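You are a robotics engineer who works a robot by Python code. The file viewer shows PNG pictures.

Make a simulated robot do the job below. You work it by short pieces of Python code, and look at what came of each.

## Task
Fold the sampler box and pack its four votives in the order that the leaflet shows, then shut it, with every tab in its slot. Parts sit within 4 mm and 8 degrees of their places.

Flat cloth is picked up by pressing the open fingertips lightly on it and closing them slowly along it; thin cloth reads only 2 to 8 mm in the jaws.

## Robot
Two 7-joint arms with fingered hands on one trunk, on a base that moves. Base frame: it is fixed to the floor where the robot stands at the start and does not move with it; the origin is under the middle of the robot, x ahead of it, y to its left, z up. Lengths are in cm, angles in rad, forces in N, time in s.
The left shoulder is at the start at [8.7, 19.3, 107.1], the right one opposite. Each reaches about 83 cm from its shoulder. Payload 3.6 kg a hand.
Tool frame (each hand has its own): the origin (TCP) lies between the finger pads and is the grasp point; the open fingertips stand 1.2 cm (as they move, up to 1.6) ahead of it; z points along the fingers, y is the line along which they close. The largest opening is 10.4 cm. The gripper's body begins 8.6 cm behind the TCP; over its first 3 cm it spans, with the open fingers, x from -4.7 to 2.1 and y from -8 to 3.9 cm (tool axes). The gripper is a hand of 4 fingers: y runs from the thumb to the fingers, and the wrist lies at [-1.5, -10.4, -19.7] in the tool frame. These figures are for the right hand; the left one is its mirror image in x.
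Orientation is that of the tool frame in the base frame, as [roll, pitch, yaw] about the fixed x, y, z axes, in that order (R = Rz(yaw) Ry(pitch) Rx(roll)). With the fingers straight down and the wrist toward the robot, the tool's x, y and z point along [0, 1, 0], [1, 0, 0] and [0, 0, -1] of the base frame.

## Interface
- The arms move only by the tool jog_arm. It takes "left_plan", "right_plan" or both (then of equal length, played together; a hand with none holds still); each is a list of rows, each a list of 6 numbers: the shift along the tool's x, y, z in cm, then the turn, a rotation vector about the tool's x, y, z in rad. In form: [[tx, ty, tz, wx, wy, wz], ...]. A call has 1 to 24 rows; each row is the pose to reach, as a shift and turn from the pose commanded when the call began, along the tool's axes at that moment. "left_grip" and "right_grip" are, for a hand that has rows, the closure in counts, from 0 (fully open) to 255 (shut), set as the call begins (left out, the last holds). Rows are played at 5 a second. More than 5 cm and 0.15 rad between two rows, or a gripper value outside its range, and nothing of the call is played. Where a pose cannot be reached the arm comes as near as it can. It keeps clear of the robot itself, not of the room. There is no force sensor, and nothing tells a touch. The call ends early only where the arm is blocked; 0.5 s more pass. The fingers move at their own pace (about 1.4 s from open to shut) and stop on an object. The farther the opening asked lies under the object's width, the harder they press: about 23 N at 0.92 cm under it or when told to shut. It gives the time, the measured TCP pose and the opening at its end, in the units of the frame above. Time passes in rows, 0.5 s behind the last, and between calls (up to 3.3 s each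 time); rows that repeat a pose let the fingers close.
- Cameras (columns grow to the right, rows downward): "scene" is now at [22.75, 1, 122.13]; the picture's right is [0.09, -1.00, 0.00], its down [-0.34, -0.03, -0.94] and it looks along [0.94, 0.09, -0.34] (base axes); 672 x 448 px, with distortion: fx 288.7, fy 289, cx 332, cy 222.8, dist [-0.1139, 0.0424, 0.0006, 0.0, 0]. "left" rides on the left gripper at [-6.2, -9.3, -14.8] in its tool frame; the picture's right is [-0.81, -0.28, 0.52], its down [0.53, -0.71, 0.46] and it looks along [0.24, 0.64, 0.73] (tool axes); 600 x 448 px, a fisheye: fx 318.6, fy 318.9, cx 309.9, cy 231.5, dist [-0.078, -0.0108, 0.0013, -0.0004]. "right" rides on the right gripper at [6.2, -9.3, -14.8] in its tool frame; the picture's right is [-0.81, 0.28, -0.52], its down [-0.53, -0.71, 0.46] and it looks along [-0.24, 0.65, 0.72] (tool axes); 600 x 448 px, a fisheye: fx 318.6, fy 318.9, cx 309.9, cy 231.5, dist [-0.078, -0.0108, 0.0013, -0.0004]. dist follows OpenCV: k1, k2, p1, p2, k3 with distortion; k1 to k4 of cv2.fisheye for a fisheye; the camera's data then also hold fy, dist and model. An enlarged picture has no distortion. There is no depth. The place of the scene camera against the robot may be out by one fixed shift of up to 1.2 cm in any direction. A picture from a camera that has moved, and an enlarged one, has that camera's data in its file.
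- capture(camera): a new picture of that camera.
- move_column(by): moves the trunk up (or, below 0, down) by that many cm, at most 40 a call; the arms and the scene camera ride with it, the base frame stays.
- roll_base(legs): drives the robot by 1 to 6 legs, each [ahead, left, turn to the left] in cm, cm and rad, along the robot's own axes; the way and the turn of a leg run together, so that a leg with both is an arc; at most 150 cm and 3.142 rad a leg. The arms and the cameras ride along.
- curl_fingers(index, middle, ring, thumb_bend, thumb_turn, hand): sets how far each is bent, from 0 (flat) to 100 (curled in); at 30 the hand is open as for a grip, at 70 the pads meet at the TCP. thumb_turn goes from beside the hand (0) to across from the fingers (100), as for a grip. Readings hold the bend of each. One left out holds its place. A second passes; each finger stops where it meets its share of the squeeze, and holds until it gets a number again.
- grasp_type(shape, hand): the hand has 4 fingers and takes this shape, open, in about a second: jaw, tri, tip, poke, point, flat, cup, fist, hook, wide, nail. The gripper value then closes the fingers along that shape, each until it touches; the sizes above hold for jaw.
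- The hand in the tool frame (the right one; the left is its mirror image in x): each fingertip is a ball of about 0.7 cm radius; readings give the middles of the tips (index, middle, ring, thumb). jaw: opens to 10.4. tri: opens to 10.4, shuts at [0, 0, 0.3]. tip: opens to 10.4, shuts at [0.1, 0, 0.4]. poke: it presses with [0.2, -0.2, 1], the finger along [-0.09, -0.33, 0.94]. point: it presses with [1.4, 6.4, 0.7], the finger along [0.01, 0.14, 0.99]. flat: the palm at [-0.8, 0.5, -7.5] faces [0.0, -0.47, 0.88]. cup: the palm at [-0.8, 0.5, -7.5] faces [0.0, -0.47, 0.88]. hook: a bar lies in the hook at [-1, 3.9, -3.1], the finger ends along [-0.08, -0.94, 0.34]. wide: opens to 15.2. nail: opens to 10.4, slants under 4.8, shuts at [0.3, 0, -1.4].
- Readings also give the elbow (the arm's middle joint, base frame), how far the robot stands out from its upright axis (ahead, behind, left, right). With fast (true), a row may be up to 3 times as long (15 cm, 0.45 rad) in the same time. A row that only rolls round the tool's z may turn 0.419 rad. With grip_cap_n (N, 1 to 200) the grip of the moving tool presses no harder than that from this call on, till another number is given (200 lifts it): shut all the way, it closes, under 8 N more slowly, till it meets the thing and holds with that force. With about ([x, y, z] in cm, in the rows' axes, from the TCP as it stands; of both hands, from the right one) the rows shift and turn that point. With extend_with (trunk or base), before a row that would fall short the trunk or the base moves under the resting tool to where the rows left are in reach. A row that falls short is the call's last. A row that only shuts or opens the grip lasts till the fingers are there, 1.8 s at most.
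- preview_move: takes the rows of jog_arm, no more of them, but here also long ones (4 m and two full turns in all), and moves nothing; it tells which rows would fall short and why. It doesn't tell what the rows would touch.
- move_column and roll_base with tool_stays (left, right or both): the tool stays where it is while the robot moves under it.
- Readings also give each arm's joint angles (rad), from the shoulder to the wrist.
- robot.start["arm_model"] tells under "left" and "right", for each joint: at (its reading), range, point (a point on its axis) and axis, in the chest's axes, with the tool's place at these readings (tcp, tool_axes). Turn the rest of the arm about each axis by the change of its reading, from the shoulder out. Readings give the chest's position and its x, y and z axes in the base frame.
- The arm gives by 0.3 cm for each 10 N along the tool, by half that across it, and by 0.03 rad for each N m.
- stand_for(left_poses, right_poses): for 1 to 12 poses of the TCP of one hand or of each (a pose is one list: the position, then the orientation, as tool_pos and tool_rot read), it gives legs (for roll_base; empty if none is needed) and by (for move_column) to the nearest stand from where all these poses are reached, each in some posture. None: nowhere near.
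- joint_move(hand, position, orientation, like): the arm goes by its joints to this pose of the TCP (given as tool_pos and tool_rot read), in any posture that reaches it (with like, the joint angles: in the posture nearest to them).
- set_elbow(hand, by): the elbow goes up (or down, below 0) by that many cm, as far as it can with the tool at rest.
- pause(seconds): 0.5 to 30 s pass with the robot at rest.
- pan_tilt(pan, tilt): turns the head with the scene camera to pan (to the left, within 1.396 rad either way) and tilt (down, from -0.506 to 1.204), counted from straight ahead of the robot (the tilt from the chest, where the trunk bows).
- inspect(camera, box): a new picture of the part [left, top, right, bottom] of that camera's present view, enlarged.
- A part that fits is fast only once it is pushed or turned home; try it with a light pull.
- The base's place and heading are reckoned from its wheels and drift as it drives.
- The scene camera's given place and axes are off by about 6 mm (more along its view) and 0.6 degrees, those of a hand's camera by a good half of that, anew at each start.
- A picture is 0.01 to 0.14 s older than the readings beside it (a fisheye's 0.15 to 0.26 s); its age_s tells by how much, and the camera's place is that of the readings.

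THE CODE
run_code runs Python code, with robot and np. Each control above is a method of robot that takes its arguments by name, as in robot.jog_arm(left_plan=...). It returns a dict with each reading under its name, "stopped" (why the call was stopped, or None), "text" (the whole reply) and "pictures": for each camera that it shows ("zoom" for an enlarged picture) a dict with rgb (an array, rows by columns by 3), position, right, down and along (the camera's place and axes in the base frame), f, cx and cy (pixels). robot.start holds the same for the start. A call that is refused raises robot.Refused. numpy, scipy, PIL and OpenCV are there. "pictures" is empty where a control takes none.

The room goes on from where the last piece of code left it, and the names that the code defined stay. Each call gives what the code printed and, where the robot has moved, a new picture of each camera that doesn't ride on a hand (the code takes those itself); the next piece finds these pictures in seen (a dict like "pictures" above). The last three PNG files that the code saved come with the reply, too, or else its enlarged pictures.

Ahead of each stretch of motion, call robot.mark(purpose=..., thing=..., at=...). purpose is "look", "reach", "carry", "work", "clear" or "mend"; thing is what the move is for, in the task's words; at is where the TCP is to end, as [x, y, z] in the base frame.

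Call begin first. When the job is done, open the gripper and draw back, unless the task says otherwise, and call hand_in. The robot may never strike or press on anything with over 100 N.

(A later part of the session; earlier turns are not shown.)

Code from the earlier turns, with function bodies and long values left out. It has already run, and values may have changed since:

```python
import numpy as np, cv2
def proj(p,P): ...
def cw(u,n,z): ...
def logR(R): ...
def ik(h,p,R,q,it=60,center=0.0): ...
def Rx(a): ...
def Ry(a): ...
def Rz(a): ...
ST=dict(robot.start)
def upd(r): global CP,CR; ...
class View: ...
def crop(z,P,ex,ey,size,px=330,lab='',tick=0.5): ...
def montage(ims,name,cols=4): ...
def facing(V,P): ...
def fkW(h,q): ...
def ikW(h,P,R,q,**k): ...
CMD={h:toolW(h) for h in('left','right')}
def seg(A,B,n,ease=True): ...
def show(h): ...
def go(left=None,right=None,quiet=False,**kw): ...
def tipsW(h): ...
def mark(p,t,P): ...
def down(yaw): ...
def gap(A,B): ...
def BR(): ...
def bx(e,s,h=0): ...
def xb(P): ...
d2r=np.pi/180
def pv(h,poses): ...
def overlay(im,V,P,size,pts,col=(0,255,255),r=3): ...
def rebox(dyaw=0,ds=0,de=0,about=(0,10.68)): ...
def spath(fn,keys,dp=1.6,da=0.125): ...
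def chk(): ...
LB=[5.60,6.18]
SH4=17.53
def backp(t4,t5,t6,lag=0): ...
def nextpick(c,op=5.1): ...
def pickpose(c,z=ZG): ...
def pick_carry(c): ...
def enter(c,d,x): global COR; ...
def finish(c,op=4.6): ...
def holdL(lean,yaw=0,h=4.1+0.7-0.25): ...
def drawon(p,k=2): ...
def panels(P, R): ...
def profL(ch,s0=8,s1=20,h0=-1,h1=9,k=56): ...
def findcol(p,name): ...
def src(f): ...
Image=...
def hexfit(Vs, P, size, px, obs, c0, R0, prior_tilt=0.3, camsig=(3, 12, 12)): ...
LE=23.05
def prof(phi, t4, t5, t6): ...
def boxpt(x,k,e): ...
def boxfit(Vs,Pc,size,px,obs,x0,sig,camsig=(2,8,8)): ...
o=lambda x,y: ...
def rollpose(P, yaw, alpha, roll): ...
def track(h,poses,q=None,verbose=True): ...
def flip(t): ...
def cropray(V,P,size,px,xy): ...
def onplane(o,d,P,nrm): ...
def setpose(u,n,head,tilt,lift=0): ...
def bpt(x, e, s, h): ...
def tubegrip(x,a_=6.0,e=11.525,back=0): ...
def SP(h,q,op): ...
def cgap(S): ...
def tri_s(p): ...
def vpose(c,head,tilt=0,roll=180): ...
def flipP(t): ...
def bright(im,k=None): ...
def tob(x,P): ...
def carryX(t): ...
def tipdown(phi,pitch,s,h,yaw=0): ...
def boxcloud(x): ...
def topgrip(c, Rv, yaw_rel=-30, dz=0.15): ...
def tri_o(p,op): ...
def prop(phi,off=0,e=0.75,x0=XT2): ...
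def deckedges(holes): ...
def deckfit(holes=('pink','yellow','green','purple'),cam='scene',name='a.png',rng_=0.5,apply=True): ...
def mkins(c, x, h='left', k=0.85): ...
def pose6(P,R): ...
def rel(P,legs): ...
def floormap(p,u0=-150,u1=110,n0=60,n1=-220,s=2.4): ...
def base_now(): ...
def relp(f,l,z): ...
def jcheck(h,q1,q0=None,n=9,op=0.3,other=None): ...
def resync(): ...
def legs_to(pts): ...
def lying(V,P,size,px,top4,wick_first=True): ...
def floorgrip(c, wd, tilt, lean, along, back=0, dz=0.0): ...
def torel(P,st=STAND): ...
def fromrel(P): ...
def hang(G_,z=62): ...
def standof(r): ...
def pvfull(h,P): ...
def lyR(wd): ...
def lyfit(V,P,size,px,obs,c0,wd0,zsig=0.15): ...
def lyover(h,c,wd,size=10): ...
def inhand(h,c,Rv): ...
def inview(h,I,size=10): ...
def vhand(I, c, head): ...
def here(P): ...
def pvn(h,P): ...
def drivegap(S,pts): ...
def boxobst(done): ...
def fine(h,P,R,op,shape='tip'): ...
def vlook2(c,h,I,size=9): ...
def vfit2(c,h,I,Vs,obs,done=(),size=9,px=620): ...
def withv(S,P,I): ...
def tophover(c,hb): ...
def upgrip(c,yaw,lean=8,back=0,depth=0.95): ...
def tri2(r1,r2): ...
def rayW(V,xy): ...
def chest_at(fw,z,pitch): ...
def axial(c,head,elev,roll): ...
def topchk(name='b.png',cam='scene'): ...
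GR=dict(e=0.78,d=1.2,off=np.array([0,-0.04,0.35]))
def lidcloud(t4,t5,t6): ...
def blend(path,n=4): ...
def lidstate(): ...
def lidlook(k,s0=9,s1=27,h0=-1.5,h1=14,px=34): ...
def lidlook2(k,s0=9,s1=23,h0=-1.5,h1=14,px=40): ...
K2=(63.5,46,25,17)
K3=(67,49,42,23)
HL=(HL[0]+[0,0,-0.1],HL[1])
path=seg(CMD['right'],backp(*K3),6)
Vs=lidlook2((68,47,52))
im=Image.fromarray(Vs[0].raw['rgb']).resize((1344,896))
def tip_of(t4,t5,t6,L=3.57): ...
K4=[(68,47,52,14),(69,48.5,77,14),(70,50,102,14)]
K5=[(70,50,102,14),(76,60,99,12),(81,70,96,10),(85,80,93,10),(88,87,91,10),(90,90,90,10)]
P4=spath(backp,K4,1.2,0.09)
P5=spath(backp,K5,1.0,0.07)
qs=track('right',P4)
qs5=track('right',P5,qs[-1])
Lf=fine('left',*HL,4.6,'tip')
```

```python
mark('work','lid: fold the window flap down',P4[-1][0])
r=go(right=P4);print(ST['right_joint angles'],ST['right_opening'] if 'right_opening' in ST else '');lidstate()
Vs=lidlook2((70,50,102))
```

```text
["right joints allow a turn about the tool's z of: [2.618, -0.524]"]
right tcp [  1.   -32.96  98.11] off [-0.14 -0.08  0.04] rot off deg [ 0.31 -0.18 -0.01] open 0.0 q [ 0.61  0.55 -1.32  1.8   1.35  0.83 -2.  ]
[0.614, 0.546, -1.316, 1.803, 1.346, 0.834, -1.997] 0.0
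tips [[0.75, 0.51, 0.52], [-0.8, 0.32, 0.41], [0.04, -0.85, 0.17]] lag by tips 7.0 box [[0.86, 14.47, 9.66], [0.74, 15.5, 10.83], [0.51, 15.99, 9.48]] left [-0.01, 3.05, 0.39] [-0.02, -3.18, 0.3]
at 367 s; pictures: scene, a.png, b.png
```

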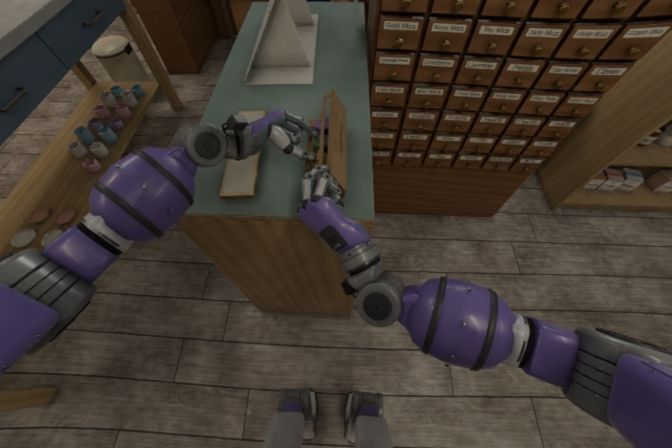

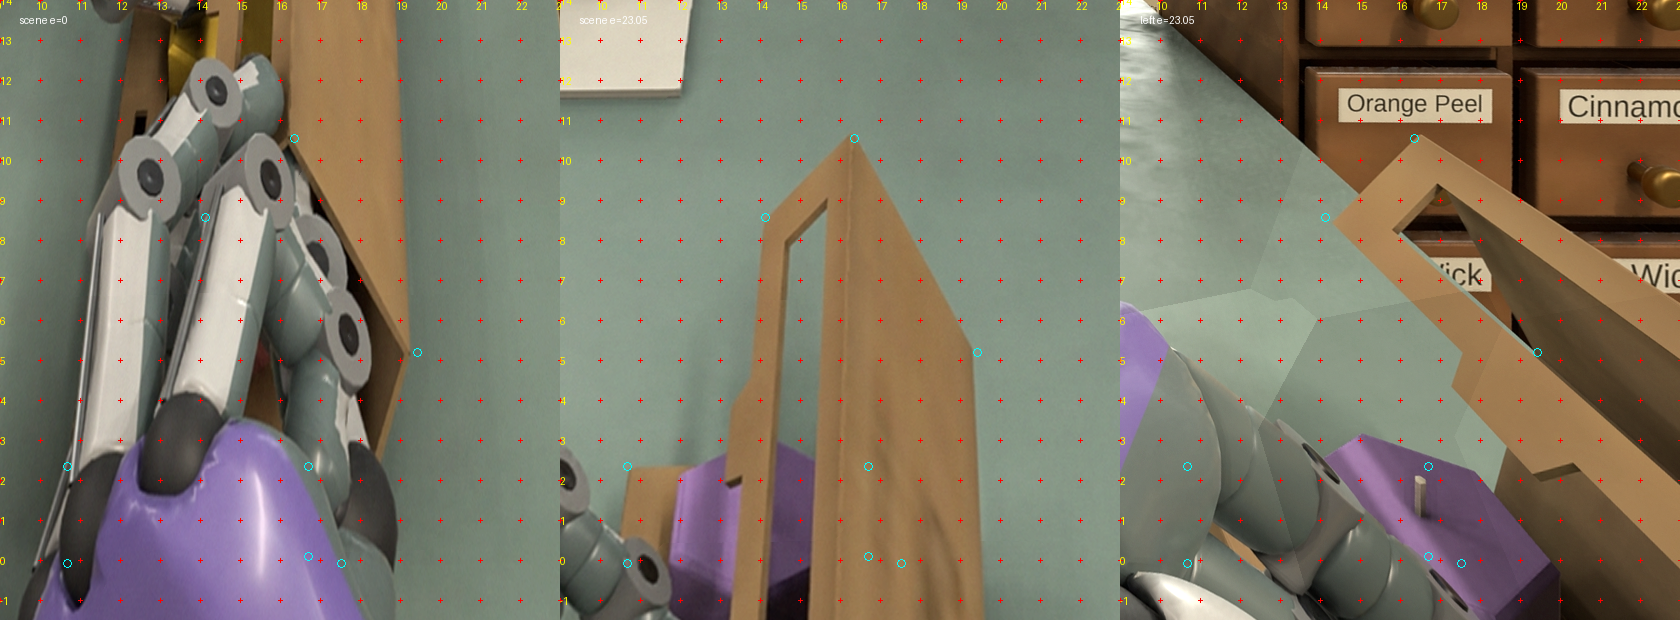

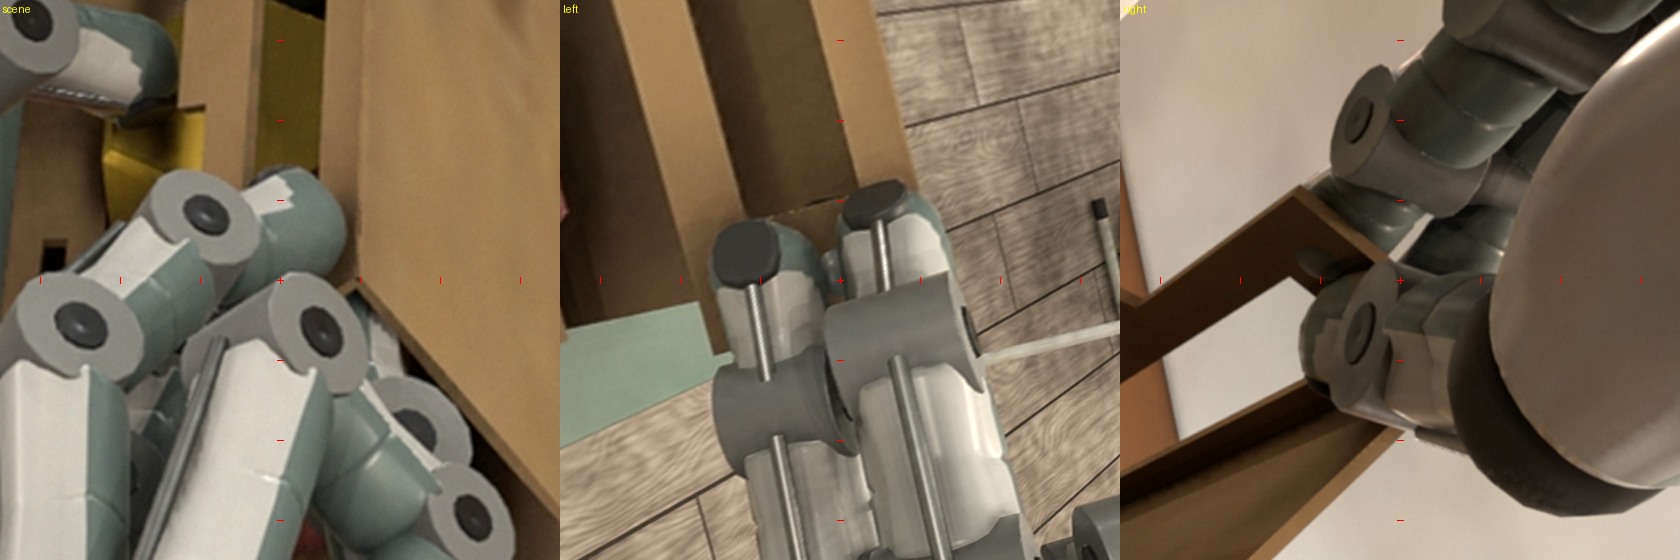

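```python
print([j['range'] for j in robot.start['arm_model']['right']['joints']] if 'joints' in robot.start['arm_model']['right'] else robot.start['arm_model']['right'])
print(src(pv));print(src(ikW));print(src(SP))
print(pvn('right',P5))
print(ST['right_elbow'] if 'right_elbow' in ST else [k for k in ST])
```

```text
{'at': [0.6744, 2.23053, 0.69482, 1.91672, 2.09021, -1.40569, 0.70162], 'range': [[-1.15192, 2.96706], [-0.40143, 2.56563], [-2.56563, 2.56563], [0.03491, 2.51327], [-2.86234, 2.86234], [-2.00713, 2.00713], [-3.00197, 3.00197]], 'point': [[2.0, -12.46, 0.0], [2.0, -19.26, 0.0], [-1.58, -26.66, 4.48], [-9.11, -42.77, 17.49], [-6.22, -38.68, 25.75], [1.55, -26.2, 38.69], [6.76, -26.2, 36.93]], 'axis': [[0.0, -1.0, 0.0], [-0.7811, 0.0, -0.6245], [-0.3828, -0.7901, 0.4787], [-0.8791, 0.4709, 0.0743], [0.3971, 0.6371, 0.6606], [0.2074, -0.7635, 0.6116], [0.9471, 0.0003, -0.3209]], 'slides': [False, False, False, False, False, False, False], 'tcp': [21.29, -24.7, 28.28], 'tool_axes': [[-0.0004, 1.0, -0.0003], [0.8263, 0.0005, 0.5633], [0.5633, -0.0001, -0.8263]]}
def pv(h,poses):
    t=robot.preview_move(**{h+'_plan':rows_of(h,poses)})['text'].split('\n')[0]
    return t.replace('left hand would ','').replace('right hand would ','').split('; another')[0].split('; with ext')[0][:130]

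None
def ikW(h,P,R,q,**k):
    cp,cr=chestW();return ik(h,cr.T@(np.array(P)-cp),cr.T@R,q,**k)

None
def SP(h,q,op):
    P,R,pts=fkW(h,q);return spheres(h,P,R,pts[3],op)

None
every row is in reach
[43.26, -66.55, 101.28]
at 367 s; pictures: scene
```

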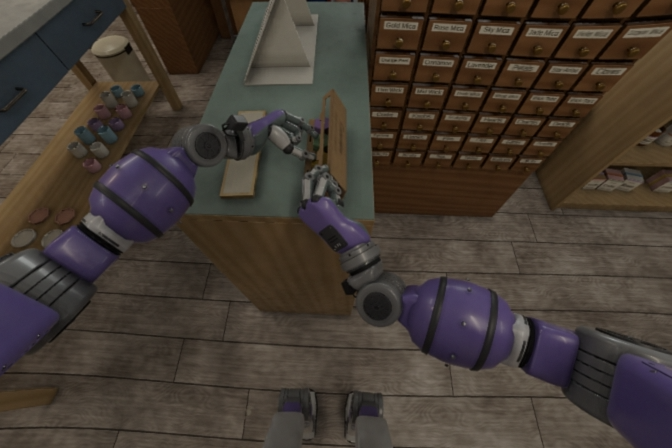

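```python
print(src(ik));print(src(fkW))
q0=np.array(ST['right_joint angles'])
def ik_fix3(h,P,R,q,j3):
    from scipy.optimize import least_squares
    def f(x):
        p,r,_=fkW(h,x);return np.r_[(p-P)/10,logR(r.T@R),(x[2]-j3)]
    return least_squares(f,q).x
for j3 in (-0.6,-1.0,-1.32,-1.6,-1.9):
    q=q0.copy();print('j3',j3)
    for a in np.linspace(q0[2],j3,6):q=ik_fix3('right',*P4[-1],q,a)
    for i,p in enumerate(P5):
        q=ik_fix3('right',*p,q,j3)
        if i%3==2 or i==0:print('  ',np.round(q,2),'elbow',fkW('right',q)[2][3].round(1))
```

```text
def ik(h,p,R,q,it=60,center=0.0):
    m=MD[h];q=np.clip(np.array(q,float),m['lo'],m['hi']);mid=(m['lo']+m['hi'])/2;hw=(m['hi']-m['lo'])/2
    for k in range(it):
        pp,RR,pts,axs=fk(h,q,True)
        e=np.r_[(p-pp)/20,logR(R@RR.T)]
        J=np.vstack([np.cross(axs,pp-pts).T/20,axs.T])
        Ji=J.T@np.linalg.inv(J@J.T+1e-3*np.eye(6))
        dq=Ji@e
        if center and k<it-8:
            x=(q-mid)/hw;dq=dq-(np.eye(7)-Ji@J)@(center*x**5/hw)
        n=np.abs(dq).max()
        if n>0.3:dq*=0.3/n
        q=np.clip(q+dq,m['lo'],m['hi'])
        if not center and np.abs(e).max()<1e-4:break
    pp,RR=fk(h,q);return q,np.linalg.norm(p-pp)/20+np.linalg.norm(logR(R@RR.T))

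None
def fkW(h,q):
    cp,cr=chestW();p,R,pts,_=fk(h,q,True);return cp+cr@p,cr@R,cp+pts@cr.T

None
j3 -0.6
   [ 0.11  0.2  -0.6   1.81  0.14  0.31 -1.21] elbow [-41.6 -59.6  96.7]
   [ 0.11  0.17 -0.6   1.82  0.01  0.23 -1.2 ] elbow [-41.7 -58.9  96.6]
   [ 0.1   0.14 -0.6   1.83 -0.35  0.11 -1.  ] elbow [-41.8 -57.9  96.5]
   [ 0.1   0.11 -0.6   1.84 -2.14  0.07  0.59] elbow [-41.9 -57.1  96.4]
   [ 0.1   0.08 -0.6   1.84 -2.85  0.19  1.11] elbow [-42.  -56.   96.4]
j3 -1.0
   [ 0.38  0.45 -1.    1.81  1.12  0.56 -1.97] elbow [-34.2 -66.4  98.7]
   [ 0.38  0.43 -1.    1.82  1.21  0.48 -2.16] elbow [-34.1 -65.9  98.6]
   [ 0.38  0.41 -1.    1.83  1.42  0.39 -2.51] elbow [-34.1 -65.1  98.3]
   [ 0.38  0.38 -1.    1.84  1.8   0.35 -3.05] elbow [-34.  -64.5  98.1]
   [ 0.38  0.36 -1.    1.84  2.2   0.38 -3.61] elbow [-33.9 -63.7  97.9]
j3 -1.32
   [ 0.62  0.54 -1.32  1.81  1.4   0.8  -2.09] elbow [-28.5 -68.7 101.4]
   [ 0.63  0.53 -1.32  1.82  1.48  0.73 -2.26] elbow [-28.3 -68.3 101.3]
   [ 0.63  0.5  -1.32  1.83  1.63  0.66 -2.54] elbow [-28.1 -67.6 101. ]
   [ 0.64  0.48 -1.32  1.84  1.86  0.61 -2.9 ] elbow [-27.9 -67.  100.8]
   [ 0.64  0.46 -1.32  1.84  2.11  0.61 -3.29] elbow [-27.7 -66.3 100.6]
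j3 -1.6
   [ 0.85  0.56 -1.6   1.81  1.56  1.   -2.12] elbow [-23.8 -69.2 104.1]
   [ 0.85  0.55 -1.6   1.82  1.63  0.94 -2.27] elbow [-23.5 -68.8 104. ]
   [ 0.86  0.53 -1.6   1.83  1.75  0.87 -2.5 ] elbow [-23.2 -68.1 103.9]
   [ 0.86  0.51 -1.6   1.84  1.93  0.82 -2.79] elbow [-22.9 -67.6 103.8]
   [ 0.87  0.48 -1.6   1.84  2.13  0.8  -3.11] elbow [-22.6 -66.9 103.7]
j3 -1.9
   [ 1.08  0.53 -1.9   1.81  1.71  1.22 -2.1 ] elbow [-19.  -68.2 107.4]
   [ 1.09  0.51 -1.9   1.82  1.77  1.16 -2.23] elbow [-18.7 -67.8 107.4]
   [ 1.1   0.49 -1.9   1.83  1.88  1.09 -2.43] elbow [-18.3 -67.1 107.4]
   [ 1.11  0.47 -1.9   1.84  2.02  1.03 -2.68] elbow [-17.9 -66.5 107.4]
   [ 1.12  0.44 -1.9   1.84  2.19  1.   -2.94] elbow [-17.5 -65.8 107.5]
at 367 s; pictures: none, as the robot has not moved
```

```python
K5=[(70,50,102,14),(76,60,99,13),(81,70,96,13),(85,80,93,13),(88,87,91,13),(90,90,90,13)]
P5=spath(backp,K5,1.0,0.07)
for j3 in (0.0,-0.25,-2.0,-2.15,-2.3):
    q=q0.copy();print('j3',j3)
    for a in np.linspace(q0[2],j3,12):q=ik_fix3('right',*P4[-1],q,a)
    for i,p in enumerate(P5):
        q=ik_fix3('right',*p,q,j3)
        if i%4==0 or i==len(P5)-1:print('  ',np.round(q,2),'elbow',fkW('right',q)[2][3].round(1),'wrist',fkW('right',q)[2][5].round(1))
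print(fkW('right',q0)[2].round(1))
```

```text
j3 0.0
   [-0.1  -0.47  0.    1.82 -1.43  0.84 -0.08] elbow [-46.4 -41.1 100.5] wrist [-18.3 -42.7  93.8]
   [-0.11 -0.53 -0.    1.84 -1.7   0.84 -0.13] elbow [-46.4 -39.4 101.5] wrist [-18.3 -41.6  94.8]
   [-0.12 -0.59 -0.    1.85 -1.96  0.84 -0.2 ] elbow [-46.3 -37.8 102.5] wrist [-18.3 -40.4  95.6]
   [-0.13 -0.65 -0.    1.85 -2.2   0.82 -0.29] elbow [-46.2 -36.3 103.6] wrist [-18.4 -39.2  96.2]
j3 -0.25
   [-0.06 -0.17 -0.25  1.82 -1.07  0.53 -0.24] elbow [-46.2 -49.3  97.6] wrist [-18.3 -42.7  93.8]
   [-0.07 -0.22 -0.25  1.84 -1.48  0.51 -0.12] elbow [-46.4 -47.7  98.1] wrist [-18.3 -41.6  94.8]
   [-0.08 -0.27 -0.25  1.85 -1.86  0.52 -0.02] elbow [-46.6 -46.1  98.6] wrist [-18.3 -40.4  95.6]
   [-0.09 -0.33 -0.25  1.85 -2.22  0.54  0.03] elbow [-46.7 -44.4  99.1] wrist [-18.4 -39.2  96.2]
j3 -2.0
   [ 1.16  0.5  -2.    1.82  1.76  1.3  -2.08] elbow [-17.4 -67.6 108.6] wrist [-18.3 -42.7  93.8]
   [ 1.18  0.48 -2.    1.84  1.9   1.18 -2.36] elbow [-16.8 -66.8 108.9] wrist [-18.3 -41.6  94.8]
   [ 1.2   0.45 -2.    1.85  2.07  1.11 -2.65] elbow [-16.2 -66.  109. ] wrist [-18.4 -40.4  95.7]
   [ 1.21  0.41 -2.    1.85  2.27  1.07 -2.95] elbow [-15.7 -65.  109.1] wrist [-18.4 -39.2  96.2]
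j3 -2.15
   [ 1.27  0.45 -2.15  1.82  1.84  1.42 -2.06] elbow [-15.2 -66.1 110.5] wrist [-18.3 -42.7  93.8]
   [ 1.3   0.42 -2.15  1.84  1.97  1.3  -2.31] elbow [-14.5 -65.3 110.9] wrist [-18.3 -41.6  94.8]
   [ 1.31  0.39 -2.15  1.85  2.13  1.22 -2.58] elbow [-14.  -64.4 111.2] wrist [-18.4 -40.4  95.7]
   [ 1.33  0.35 -2.15  1.85  2.32  1.17 -2.85] elbow [-13.4 -63.3 111.4] wrist [-18.4 -39.2  96.2]
j3 -2.3
   [ 1.38  0.37 -2.3   1.82  1.93  1.54 -2.01] elbow [-13.  -64.1 112.6] wrist [-18.3 -42.7  93.8]
   [ 1.41  0.34 -2.3   1.84  2.05  1.43 -2.25] elbow [-12.4 -63.2 113.1] wrist [-18.3 -41.6  94.8]
   [ 1.43  0.31 -2.3   1.85  2.21  1.34 -2.49] elbow [-11.9 -62.2 113.6] wrist [-18.4 -40.4  95.7]
   [ 1.44  0.27 -2.3   1.85  2.38  1.28 -2.74] elbow [-11.4 -61.  114. ] wrist [-18.4 -39.2  96.2]
[[-39.1 -48.3 127.6]
 [-39.  -55.1 127.6]
 [-36.3 -59.9 120.1]
 [-28.7 -68.8 101.4]
 [-24.7 -61.2  97. ]
 [-18.4 -43.   93.3]
 [-14.1 -40.1  95.1]]
at 367 s; pictures: none, as the robot has not moved
```

```python
mark('work','lid: elbow up so the wrist can roll the lid shut',CMD['right'][0])
r=upd(robot.set_elbow(hand='right',by=11));print(r['text'][:1500]);show('right');lidstate()
Vs=lidlook2((70,50,102))
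```

```text
time: 368.9
left_tool_pos: [73.03, -17.9, 93.55]
left_tool_rot: [-3.141, 0.963, 1.85]
left_opening: 4.43
left_shape: tip
left_bend: [52.0, 93.0, 95.0, 55.0, 100.0]
left_fingertips: [[-0.01, 3.05, 0.39], [0.93, -0.38, -4.8], [2.55, -0.71, -5.67], [0.06, -3.02, 0.34]]
left_joint angles: [0.77, 0.592, -0.684, 1.513, 1.26, -0.578, 0.595]
left_elbow: [29.91, 0.72, 105.03]
right_tool_pos: [63.04, -23.96, 98.16]
right_tool_rot: [1.563, 0.972, 1.861]
right_opening: 0.0
right_shape: tri
right_bend: [69.0, 71.0, 100.0, 69.0, 100.0]
right_fingertips: [[0.82, 0.35, 0.47], [-0.89, 0.3, 0.37], [-2.55, -0.41, -6.59], [0.04, -0.85, 0.17]]
right_joint angles: [1.358, 0.386, -2.283, 1.805, 1.887, 1.562, -1.958]
right_elbow: [57.14, -58.04, 112.2]
trunk travel left (down, up): [-49.8, 3.8]
robot x, y, heading: [21.65, -37.63, 0.266]
stands out: [60.1, 26.0, 43.0, 36.1]
chest position: [23.09, -37.6, 128.11]
chest axes: [[0.9292, 0.2557, -0.2667], [-0.2653, 0.9642, -0.0003], [0.2571, 0.071, 0.9638]]
head pan, tilt: [0.052, 1.049]
right tcp [  1.01 -32.93  98.16] off [-0.13 -0.04  0.09] rot off deg [ 0.32 -0.24  0.2 ] open 0.0 q [ 1.36  0.39 -2.28  1.8   1.89  1.56 -1.96]
tips [[0.82, 0.35, 0.47], [-0.89, 0.3, 0.37], [0.04, -0.85, 0.17]] lag by tips 1.7 box [[0.82, 14.52, 9.56], [0.72, 15.53, 10.95], [0.52, 15.96, 9.53]] left [-0.01, 3.05, 0.39] [0.06, -3.02, 0.34]
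at 369 s; pictures: scene, a.png, b.png
```

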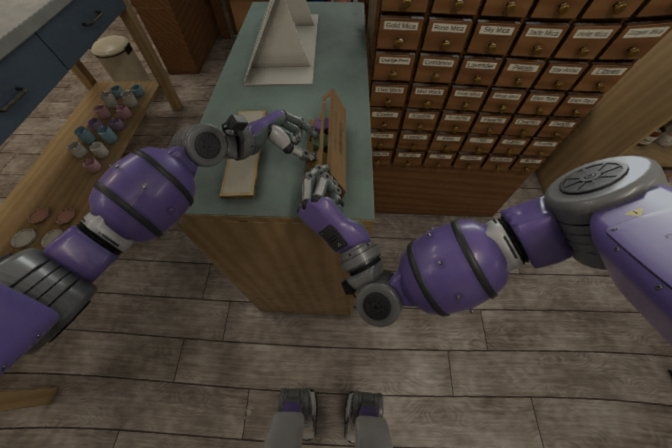

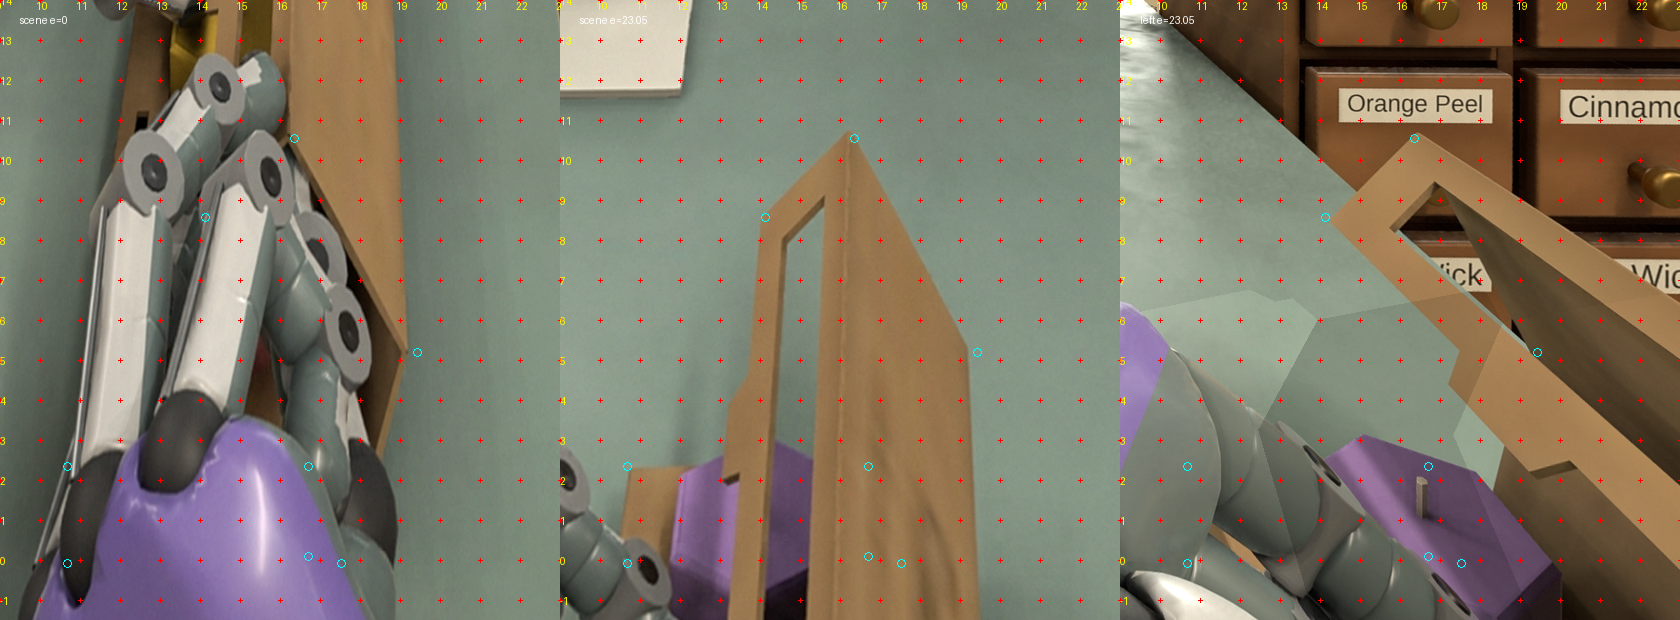

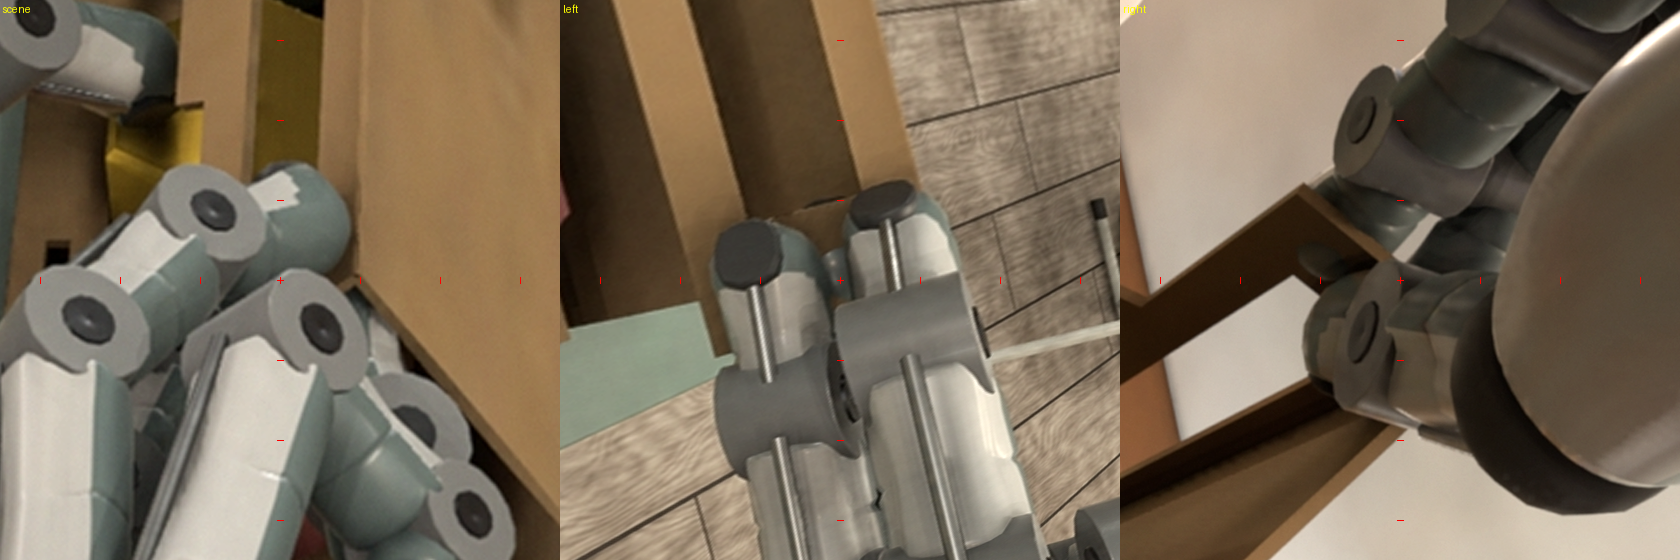

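```python
def lpose(e,s,h,lean,yaw=0):
    return bx(e,s,h),BR()@down(yaw*d2r)@Ry(-lean*d2r)
print(xb(CMD['left'][0]).round(2),xb(HL[0]).round(2))
e0,s0_,h0=xb(CMD['left'][0]).ravel()
KL=[(e0,s0_,h0,55),(e0,s0_-1.2,h0+0.7,54),(12.0,8,6.8,40),(12.5,4.5,8,18)]
PL=spath(lpose,KL,1.8,0.12)
ql=track('left',PL)
Fr=fine('right',*CMD['right'][0:2],0.2,'tri')
for p,q in zip(PL,ql):
    F=fine('left',*p,6.5,'tip');print(xb(p[0]).round(1),'lid',gap(F,lidcloud(70,50,102))[0],'right',gap(F,Fr)[0],'counter',cgap(F),'cam',xb(p[0]+p[1]@[-6.2,-9.3,-14.8]).round(1))
print(pvn('left',PL))
F=fine('left',*PL[-1],9.4,'tip')
for k in K5:print(k,gap(F,fine('right',*backp(*k),0.2,'tri'))[0],gap(F,lidcloud(*k[:3]))[0])
# where the tabs fall in the left picture from there
P,R=PL[-1];C=P+R@[-6.2,-9.3,-14.8];ax=np.array([[-0.81,-0.28,0.52],[0.53,-0.71,0.46],[0.24,0.64,0.73]])
for e in (0,4.7,7.5,15.5,18.3,23):
    v=ax@(R.T@(bx(e,11.33,2.4)-C));th=np.arctan2(np.hypot(*v[:2]),v[2]);print(e,(np.array([310,231])+318*th*v[:2]/np.hypot(*v[:2])).round(0),round(np.linalg.norm(v),1))
```

```text
[11.65 12.43  5.09] [11.65 12.43  5.09]
max err 0.0 min margin 0.79 max step 0.09 end q [ 1.07  0.74 -0.91  1.72  0.76 -1.06  0.94]
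[11.6 11.5  5.7] lid 3.1 right 6.2 counter 4.8 cam [ 2.3  3.1 19.3]
[11.7 10.5  6.1] lid 3.5 right 6.6 counter 5.3 cam [ 2.4  2.6 20. ]
[11.8  9.5  6.4] lid 4.2 right 7.2 counter 5.6 cam [ 2.5  2.7 20.9]
[11.9  8.5  6.7] lid 5.0 right 7.9 counter 5.8 cam [ 2.6  3.1 21.8]
[12.1  7.4  7. ] lid 5.9 right 8.4 counter 6.1 cam [ 2.8  3.5 22.5]
[12.2  6.4  7.3] lid 6.8 right 9.0 counter 6.4 cam [ 2.9  4.1 23.2]
[12.3  5.5  7.7] lid 7.8 right 9.6 counter 6.8 cam [ 3.   4.9 23.7]
[12.5  4.5  8. ] lid 8.8 right 10.2 counter 7.1 cam [ 3.2  5.8 24. ]
every row is in reach
(70, 50, 102, 14) 9.3 8.8
(76, 60, 99, 13) 8.0 7.3
(81, 70, 96, 13) 7.4 6.7
(85, 80, 93, 13) 7.1 6.6
(88, 87, 91, 13) 7.2 6.3
(90, 90, 90, 13) 7.2 6.2
0 [491. 443.] 22.7
4.7 [463. 383.] 22.5
7.5 [445. 348.] 22.8
15.5 [398. 260.] 25.5
18.3 [383. 234.] 27.0
23 [362. 198.] 29.8
at 369 s; pictures: scene
```

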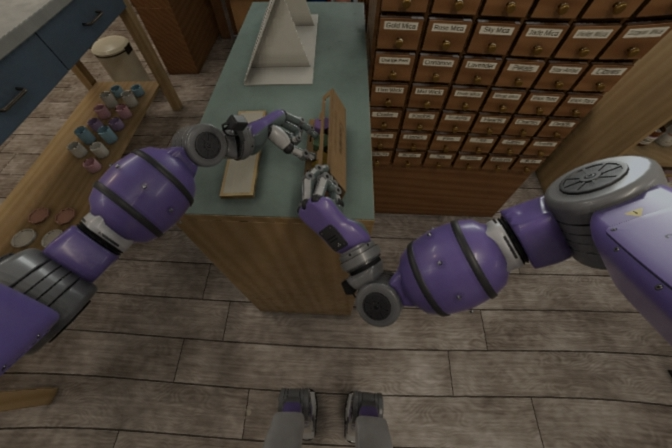

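```python
mark('clear','left hand out from under the lid',PL[-1][0])
r=go(left=PL);lidstate()
Vs=lidlook2((70,50,102))
im=Image.fromarray(Vs[1].raw['rgb']).resize((1200,896));im.save('c.png')
```

```text
["left joints allow a turn about the tool's z of: [1.92, -2.269]"]
left tcp [ 12.88 -21.79  96.15] off [ 0.08 -0.04  0.03] rot off deg [ 0.18  0.04 -0.01] open 4.7 q [ 1.01  0.7  -0.81  1.72  0.73 -1.11  0.88]
tips [[1.02, 0.34, 0.4], [-0.89, 0.3, 0.37], [-0.03, -0.89, 0.27]] lag by tips 1.2 box [[0.77, 14.44, 9.35], [0.74, 15.55, 10.9], [0.65, 16.05, 9.52]] left [0.05, 3.11, 0.37] [0.06, -3.13, 0.27]
at 371 s; pictures: scene, a.png, b.png, c.png
```

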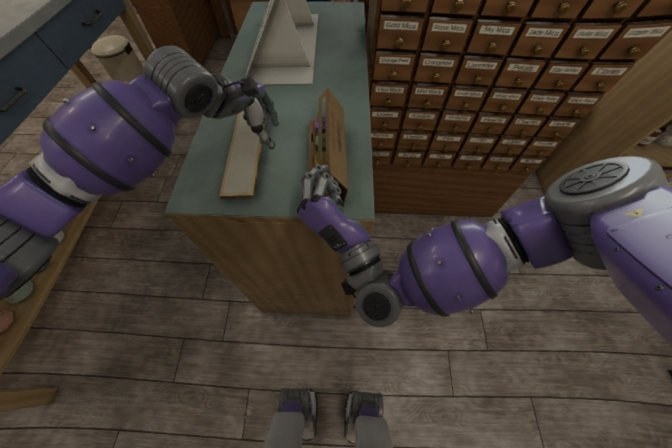

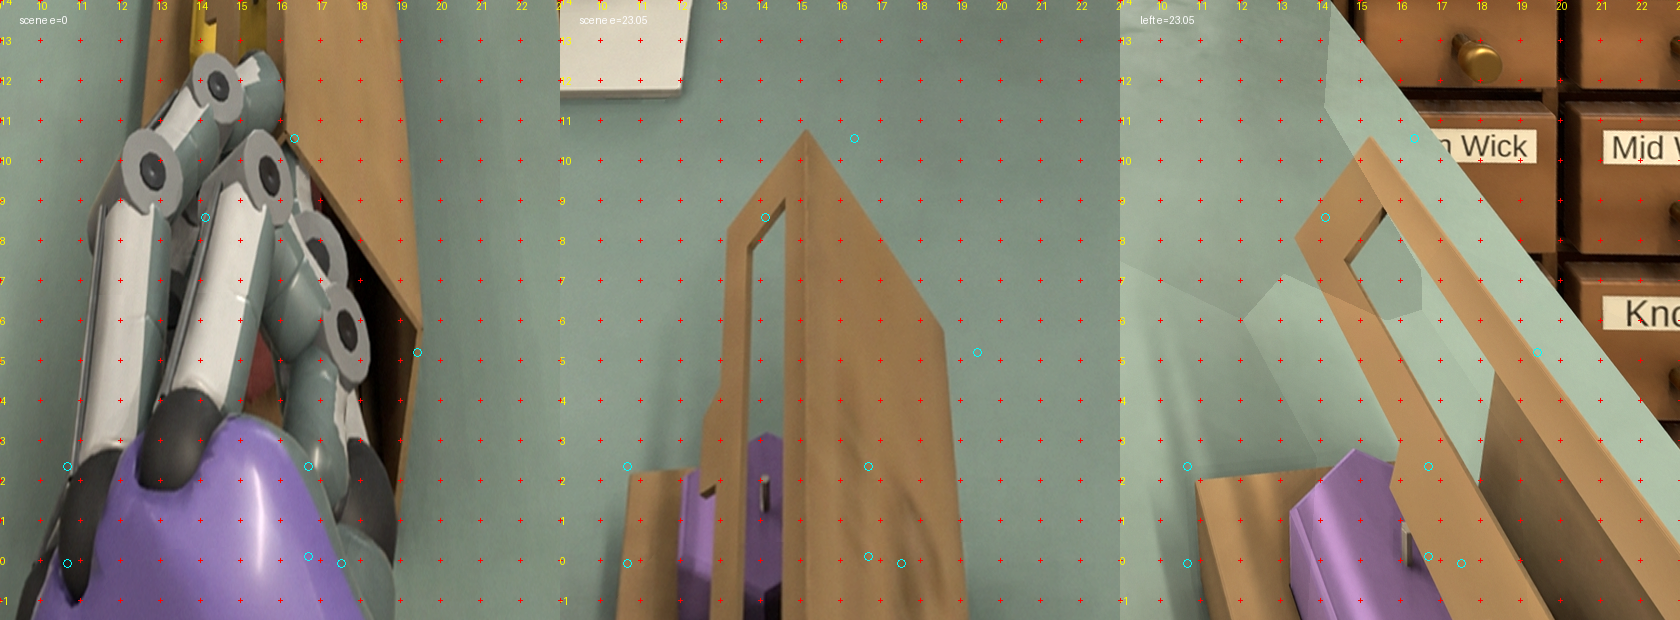

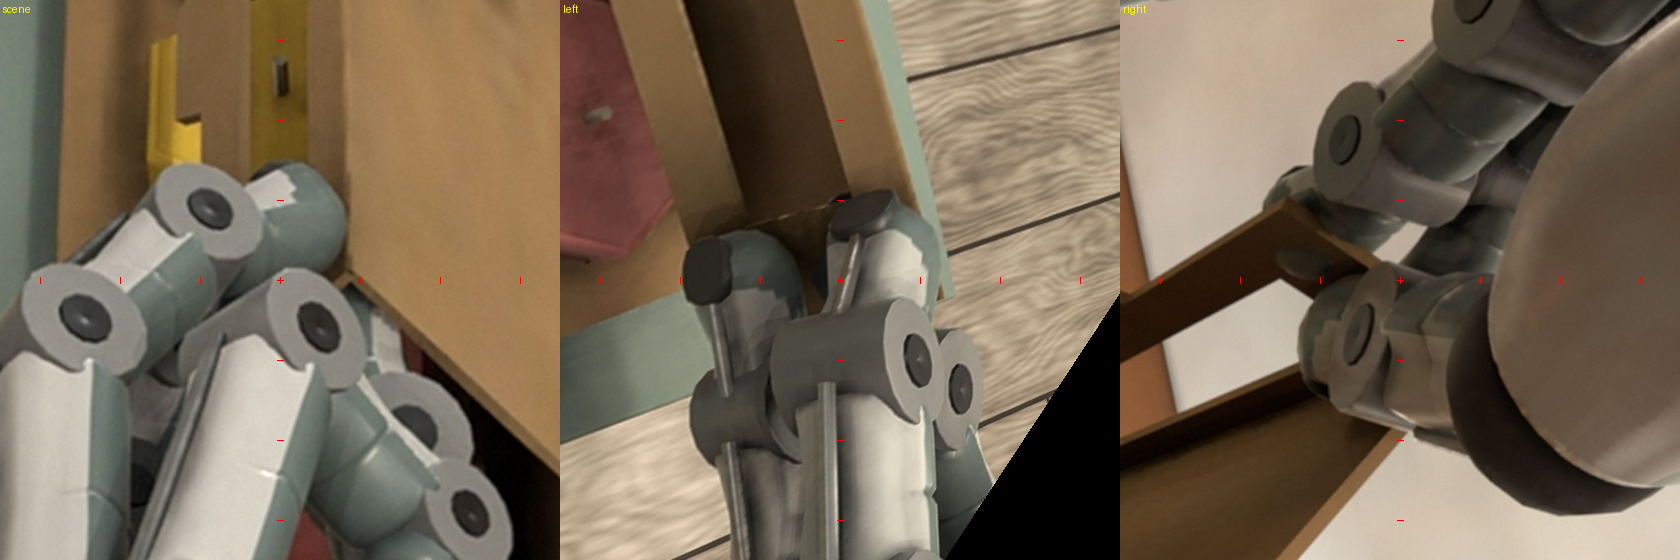

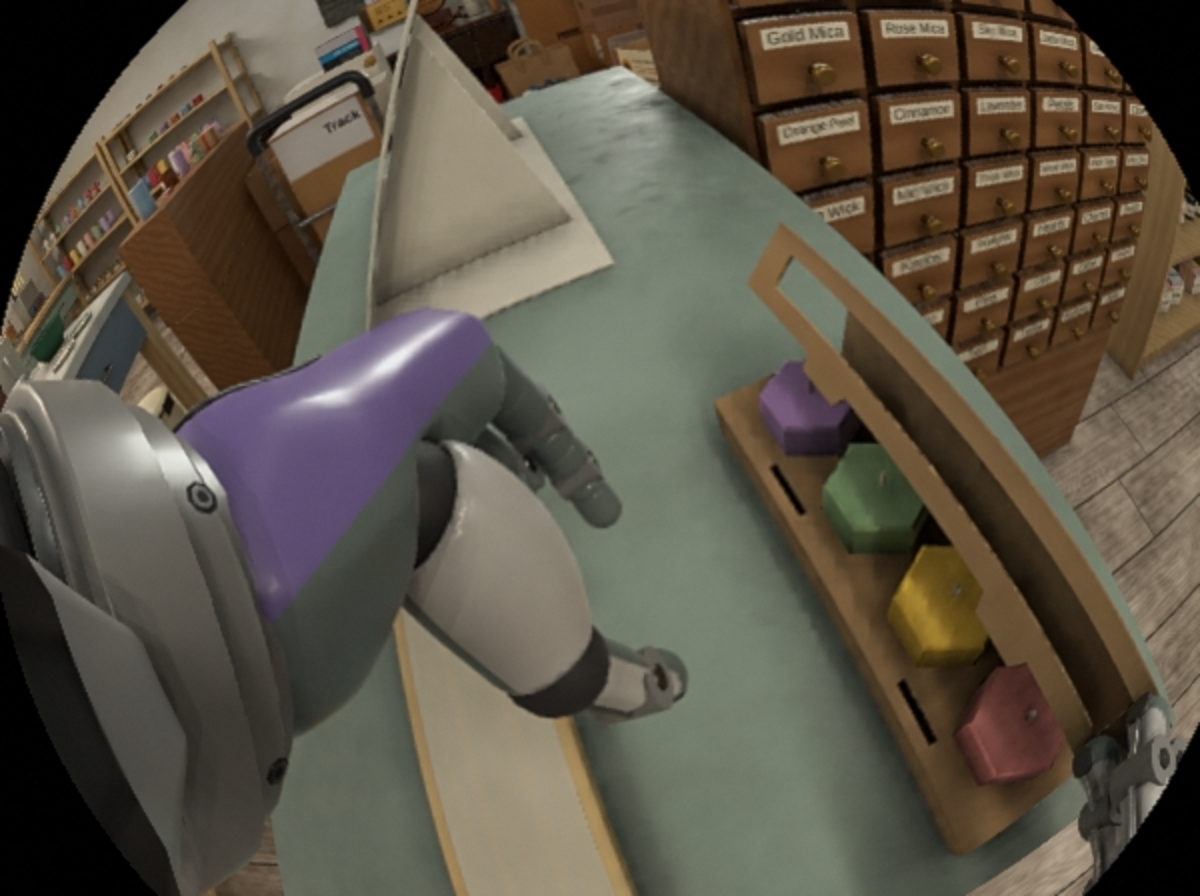

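```python
def local(X):
    # X: de,ds,dyaw,tilt,pitch,t4,t5,t6 ; returns dict of points in the box's own (e,s,h)
    s,h,c=SH4,-0.075,0;F={};fr={}
    for nm,L,t in zip(('H5','H6','F'),LB+[2.97],X[5:8]):
        c+=t*d2r;d=np.array([np.cos(c),np.sin(c)]);no=np.array([np.sin(c),-np.cos(c)]);fr[nm]=(np.array([s,h]),d,no,L);s+=L*d[0];h+=L*d[1]
    def on(nm,e,a,o=0.075):
        p,d,no,L=fr[nm];return np.r_[e,p+a*d+o*no]
    for k,e in(('n',0),('f',LE)):
        F['H2'+k]=np.array([e,10.62,2.39]);F['H1'+k]=np.array([e,10.62,-0.13]);F['H3'+k]=np.array([e,16.75,2.39]);F['H4'+k]=np.array([e,17.56,-0.13])
        F['H5'+k]=on('H5',e,5.6+0.03,0.06);F['H6'+k]=on('F',e,-0.04,0.05);F['F'+k]=on('F',e,2.97)
    for k,e in(('a',4.7),('b',7.5),('c',15.5),('d',18.3)):
        F['S'+k]=np.array([e,11.33,2.41]);F['T'+k]=on('F',e+(0.3 if k in 'ac' else -0.3),3.57);F['U'+k]=on('F',e+(0.2 if k in 'ac' else -0.2),2.97)
    return F,on
def place(X,p):
    p=np.array(p,float);v=np.array([p[0]-LE/2,-(p[1]-10.62),p[2]+0.15])
    v=Rz(X[2]*d2r)@Ry(X[4]*d2r)@Rx(-X[3]*d2r)@v
    return bx(LE/2+X[0]+v[0],10.62+X[1]-v[1],v[2]-0.15+abs(np.sin(X[4]*d2r))*LE/2)
def feats(X): return {k:place(X,p) for k,p in local(X)[0].items()}
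PK=[]
def crops(X,items,Vd=None,size=3.2,px=330,name='a.png',cols=6):
    global PK;PK=[];F=feats(X);ims=[];Vd=Vd or {}
    for cam,ks in items:
        V=Vd.get(cam) or View(cam);Vd[cam]=V
        for k in ks.split():
            P=cw(*F[k]);uv=proj(V.p,P)[0];half=56 if cam=='scene' else 45
            im=crop([V.zoom(P,half)],P,*facing(V,P),size,px,'%d %s %s'%(len(PK),cam,k),0.5);overlay(im,V,P,size,[cw(*p) for p in F.values()],r=2)
            PK.append((V,k,F[k],size,px));ims.append(im)
    montage(ims,name,cols);return Vd
X=np.array([0,0.5,2.8,5,0,65,55,105.])
Vd=crops(X,[('scene','H2f H5f H6f Ff H5n H6n'),('left','H2n H2f Sa Sb Sc Sd H6f Ff Ta Tb Tc Td'),('right','H4n H5n H1n H2n H3n Fn')])
```

```text
at 371 s; pictures: a.png
```

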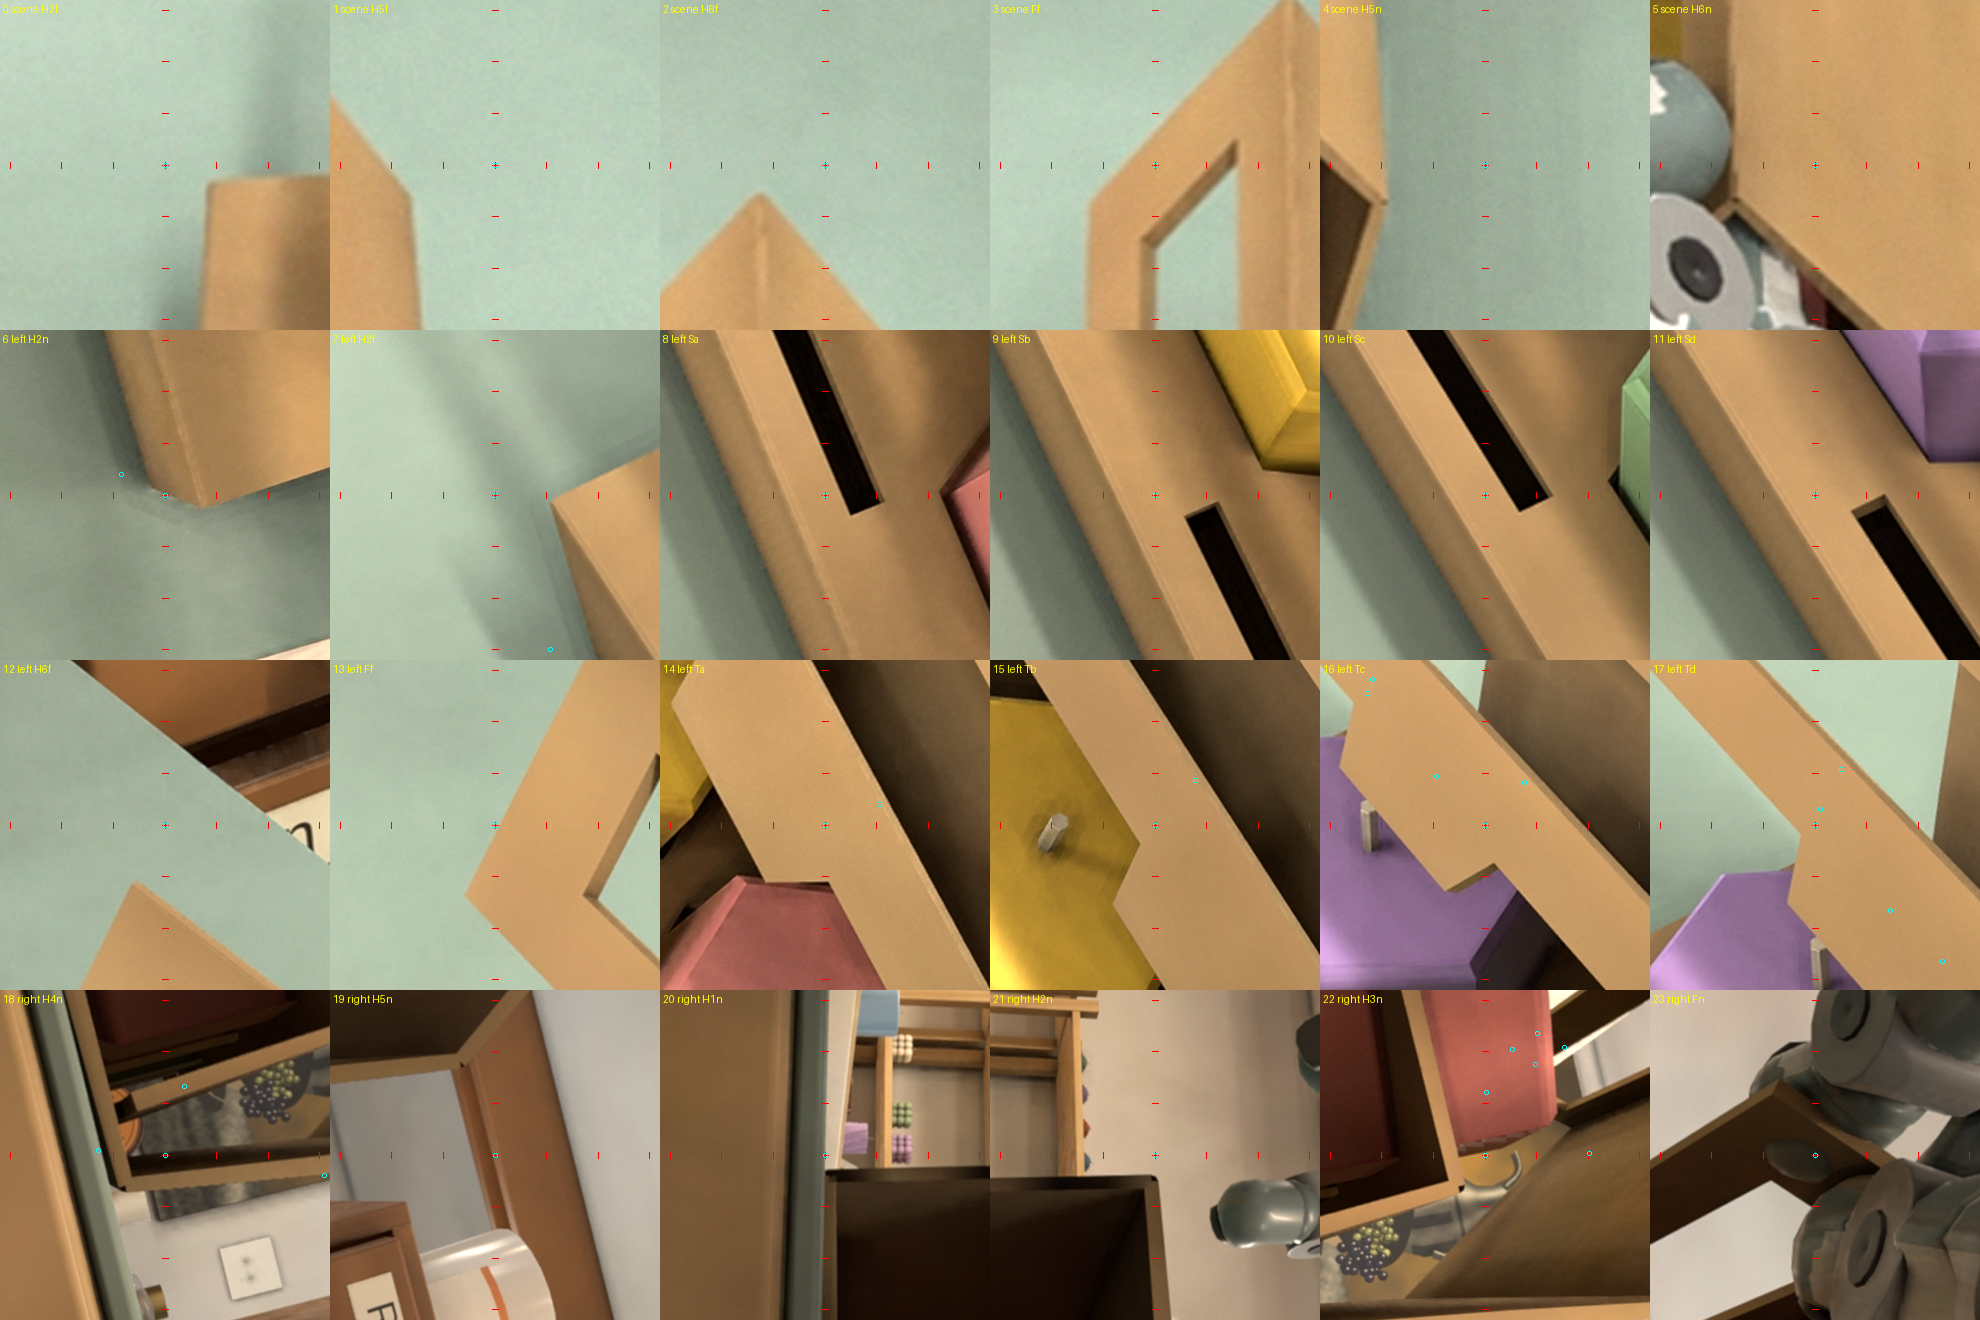

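```python
from scipy.optimize import least_squares
def fitX(X,picks,cols=6,prior=0.15,extra=None):
    rays=[]
    for i,xy in picks.items():
        V,k,P,size,px=PK[i];o,d=cropray(V,P,size,px,(xy[0]-px*(i%cols),xy[1]-px*(i//cols)));rays.append((V.cam,k,o,d,i))
    cams=['scene','left','right']
    def res(x,v=False):
        F=feats(x[:8]);r=[]
        for cam,k,o,d,i in rays:
            w=F[k]-(o+x[8+3*cams.index(cam):11+3*cams.index(cam)]);w=w-d*(w@d);r+=list(w/0.04)
            if v:print(i,cam,k,np.round(np.linalg.norm(w),2),end='; ')
        return np.r_[r,x[8:]/prior,(x[:8]-X)/np.array([3,3,10,20,1,30,30,30])]
    s=least_squares(res,np.r_[X,np.zeros(9)],loss='soft_l1',f_scale=2);res(s.x,True);print('\nX',s.x[:8].round(2),'cam offs',s.x[8:].round(2))
    x=s.x[:8];F,on=local(x);tp=on('F',0,3.57,0)[1:];print('tab tip in the box (s,h)',tp.round(2),'flap roll',round(x[3]+x[5:8].sum(),1))
    return x
X=fitX(X,{0:(208,184),1:(411,199),2:(762,192),3:(1090,204),4:(1386,201),5:(1735,200),6:(203,507),7:(550,502),8:(867,508),9:(1202,510),10:(1536,504),11:(1868,504),12:(134,883),13:(464,895),14:(765,882),15:(1113,905),16:(1445,889),17:(1787,903),18:(117,1192),19:(470,1063),20:(830,1170),21:(1157,1177),22:(1463,1189),23:(1779,1080)})
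def flapframe(X):
    F,on=local(X);o=place(X,on('F',0,0,0));a=place(X,on('F',1,0,0))-o;b=place(X,on('F',0,1,0))-o;return o,np.c_[a,b,np.cross(a,b)]
o,Rf=flapframe(X);print('tips in flap frame (e,d,normal)',((tipsW('right')-o)@Rf)[[0,1,3]].round(2))
```

```text
0 scene H2f 0.04; 1 scene H5f 0.03; 2 scene H6f 0.1; 3 scene Ff 0.04; 4 scene H5n 0.05; 5 scene H6n 0.06; 6 left H2n 0.01; 7 left H2f 0.03; 8 left Sa 0.01; 9 left Sb 0.03; 10 left Sc 0.04; 11 left Sd 0.04; 12 left H6f 0.09; 13 left Ff 0.03; 14 left Ta 0.08; 15 left Tb 0.15; 16 left Tc 0.07; 17 left Td 0.1; 18 right H4n 0.1; 19 right H5n 0.06; 20 right H1n 0.07; 21 right H2n 0.05; 22 right H3n 0.1; 23 right Fn 0.08; 
X [ -0.18   0.72   2.49   1.06  -0.05  80.5   42.49 108.76] cam offs [ 0.02 -0.01  0.06  0.07  0.04  0.17 -0.09 -0.02 -0.01]
tab tip in the box (s,h) [12.88  7.83] flap roll 232.8
tips in flap frame (e,d,normal) [[ 0.83  2.08  0.48]
 [ 0.76  0.17  0.54]
 [ 0.64  0.97 -0.69]]
at 371 s; pictures: none, as the robot has not moved
```

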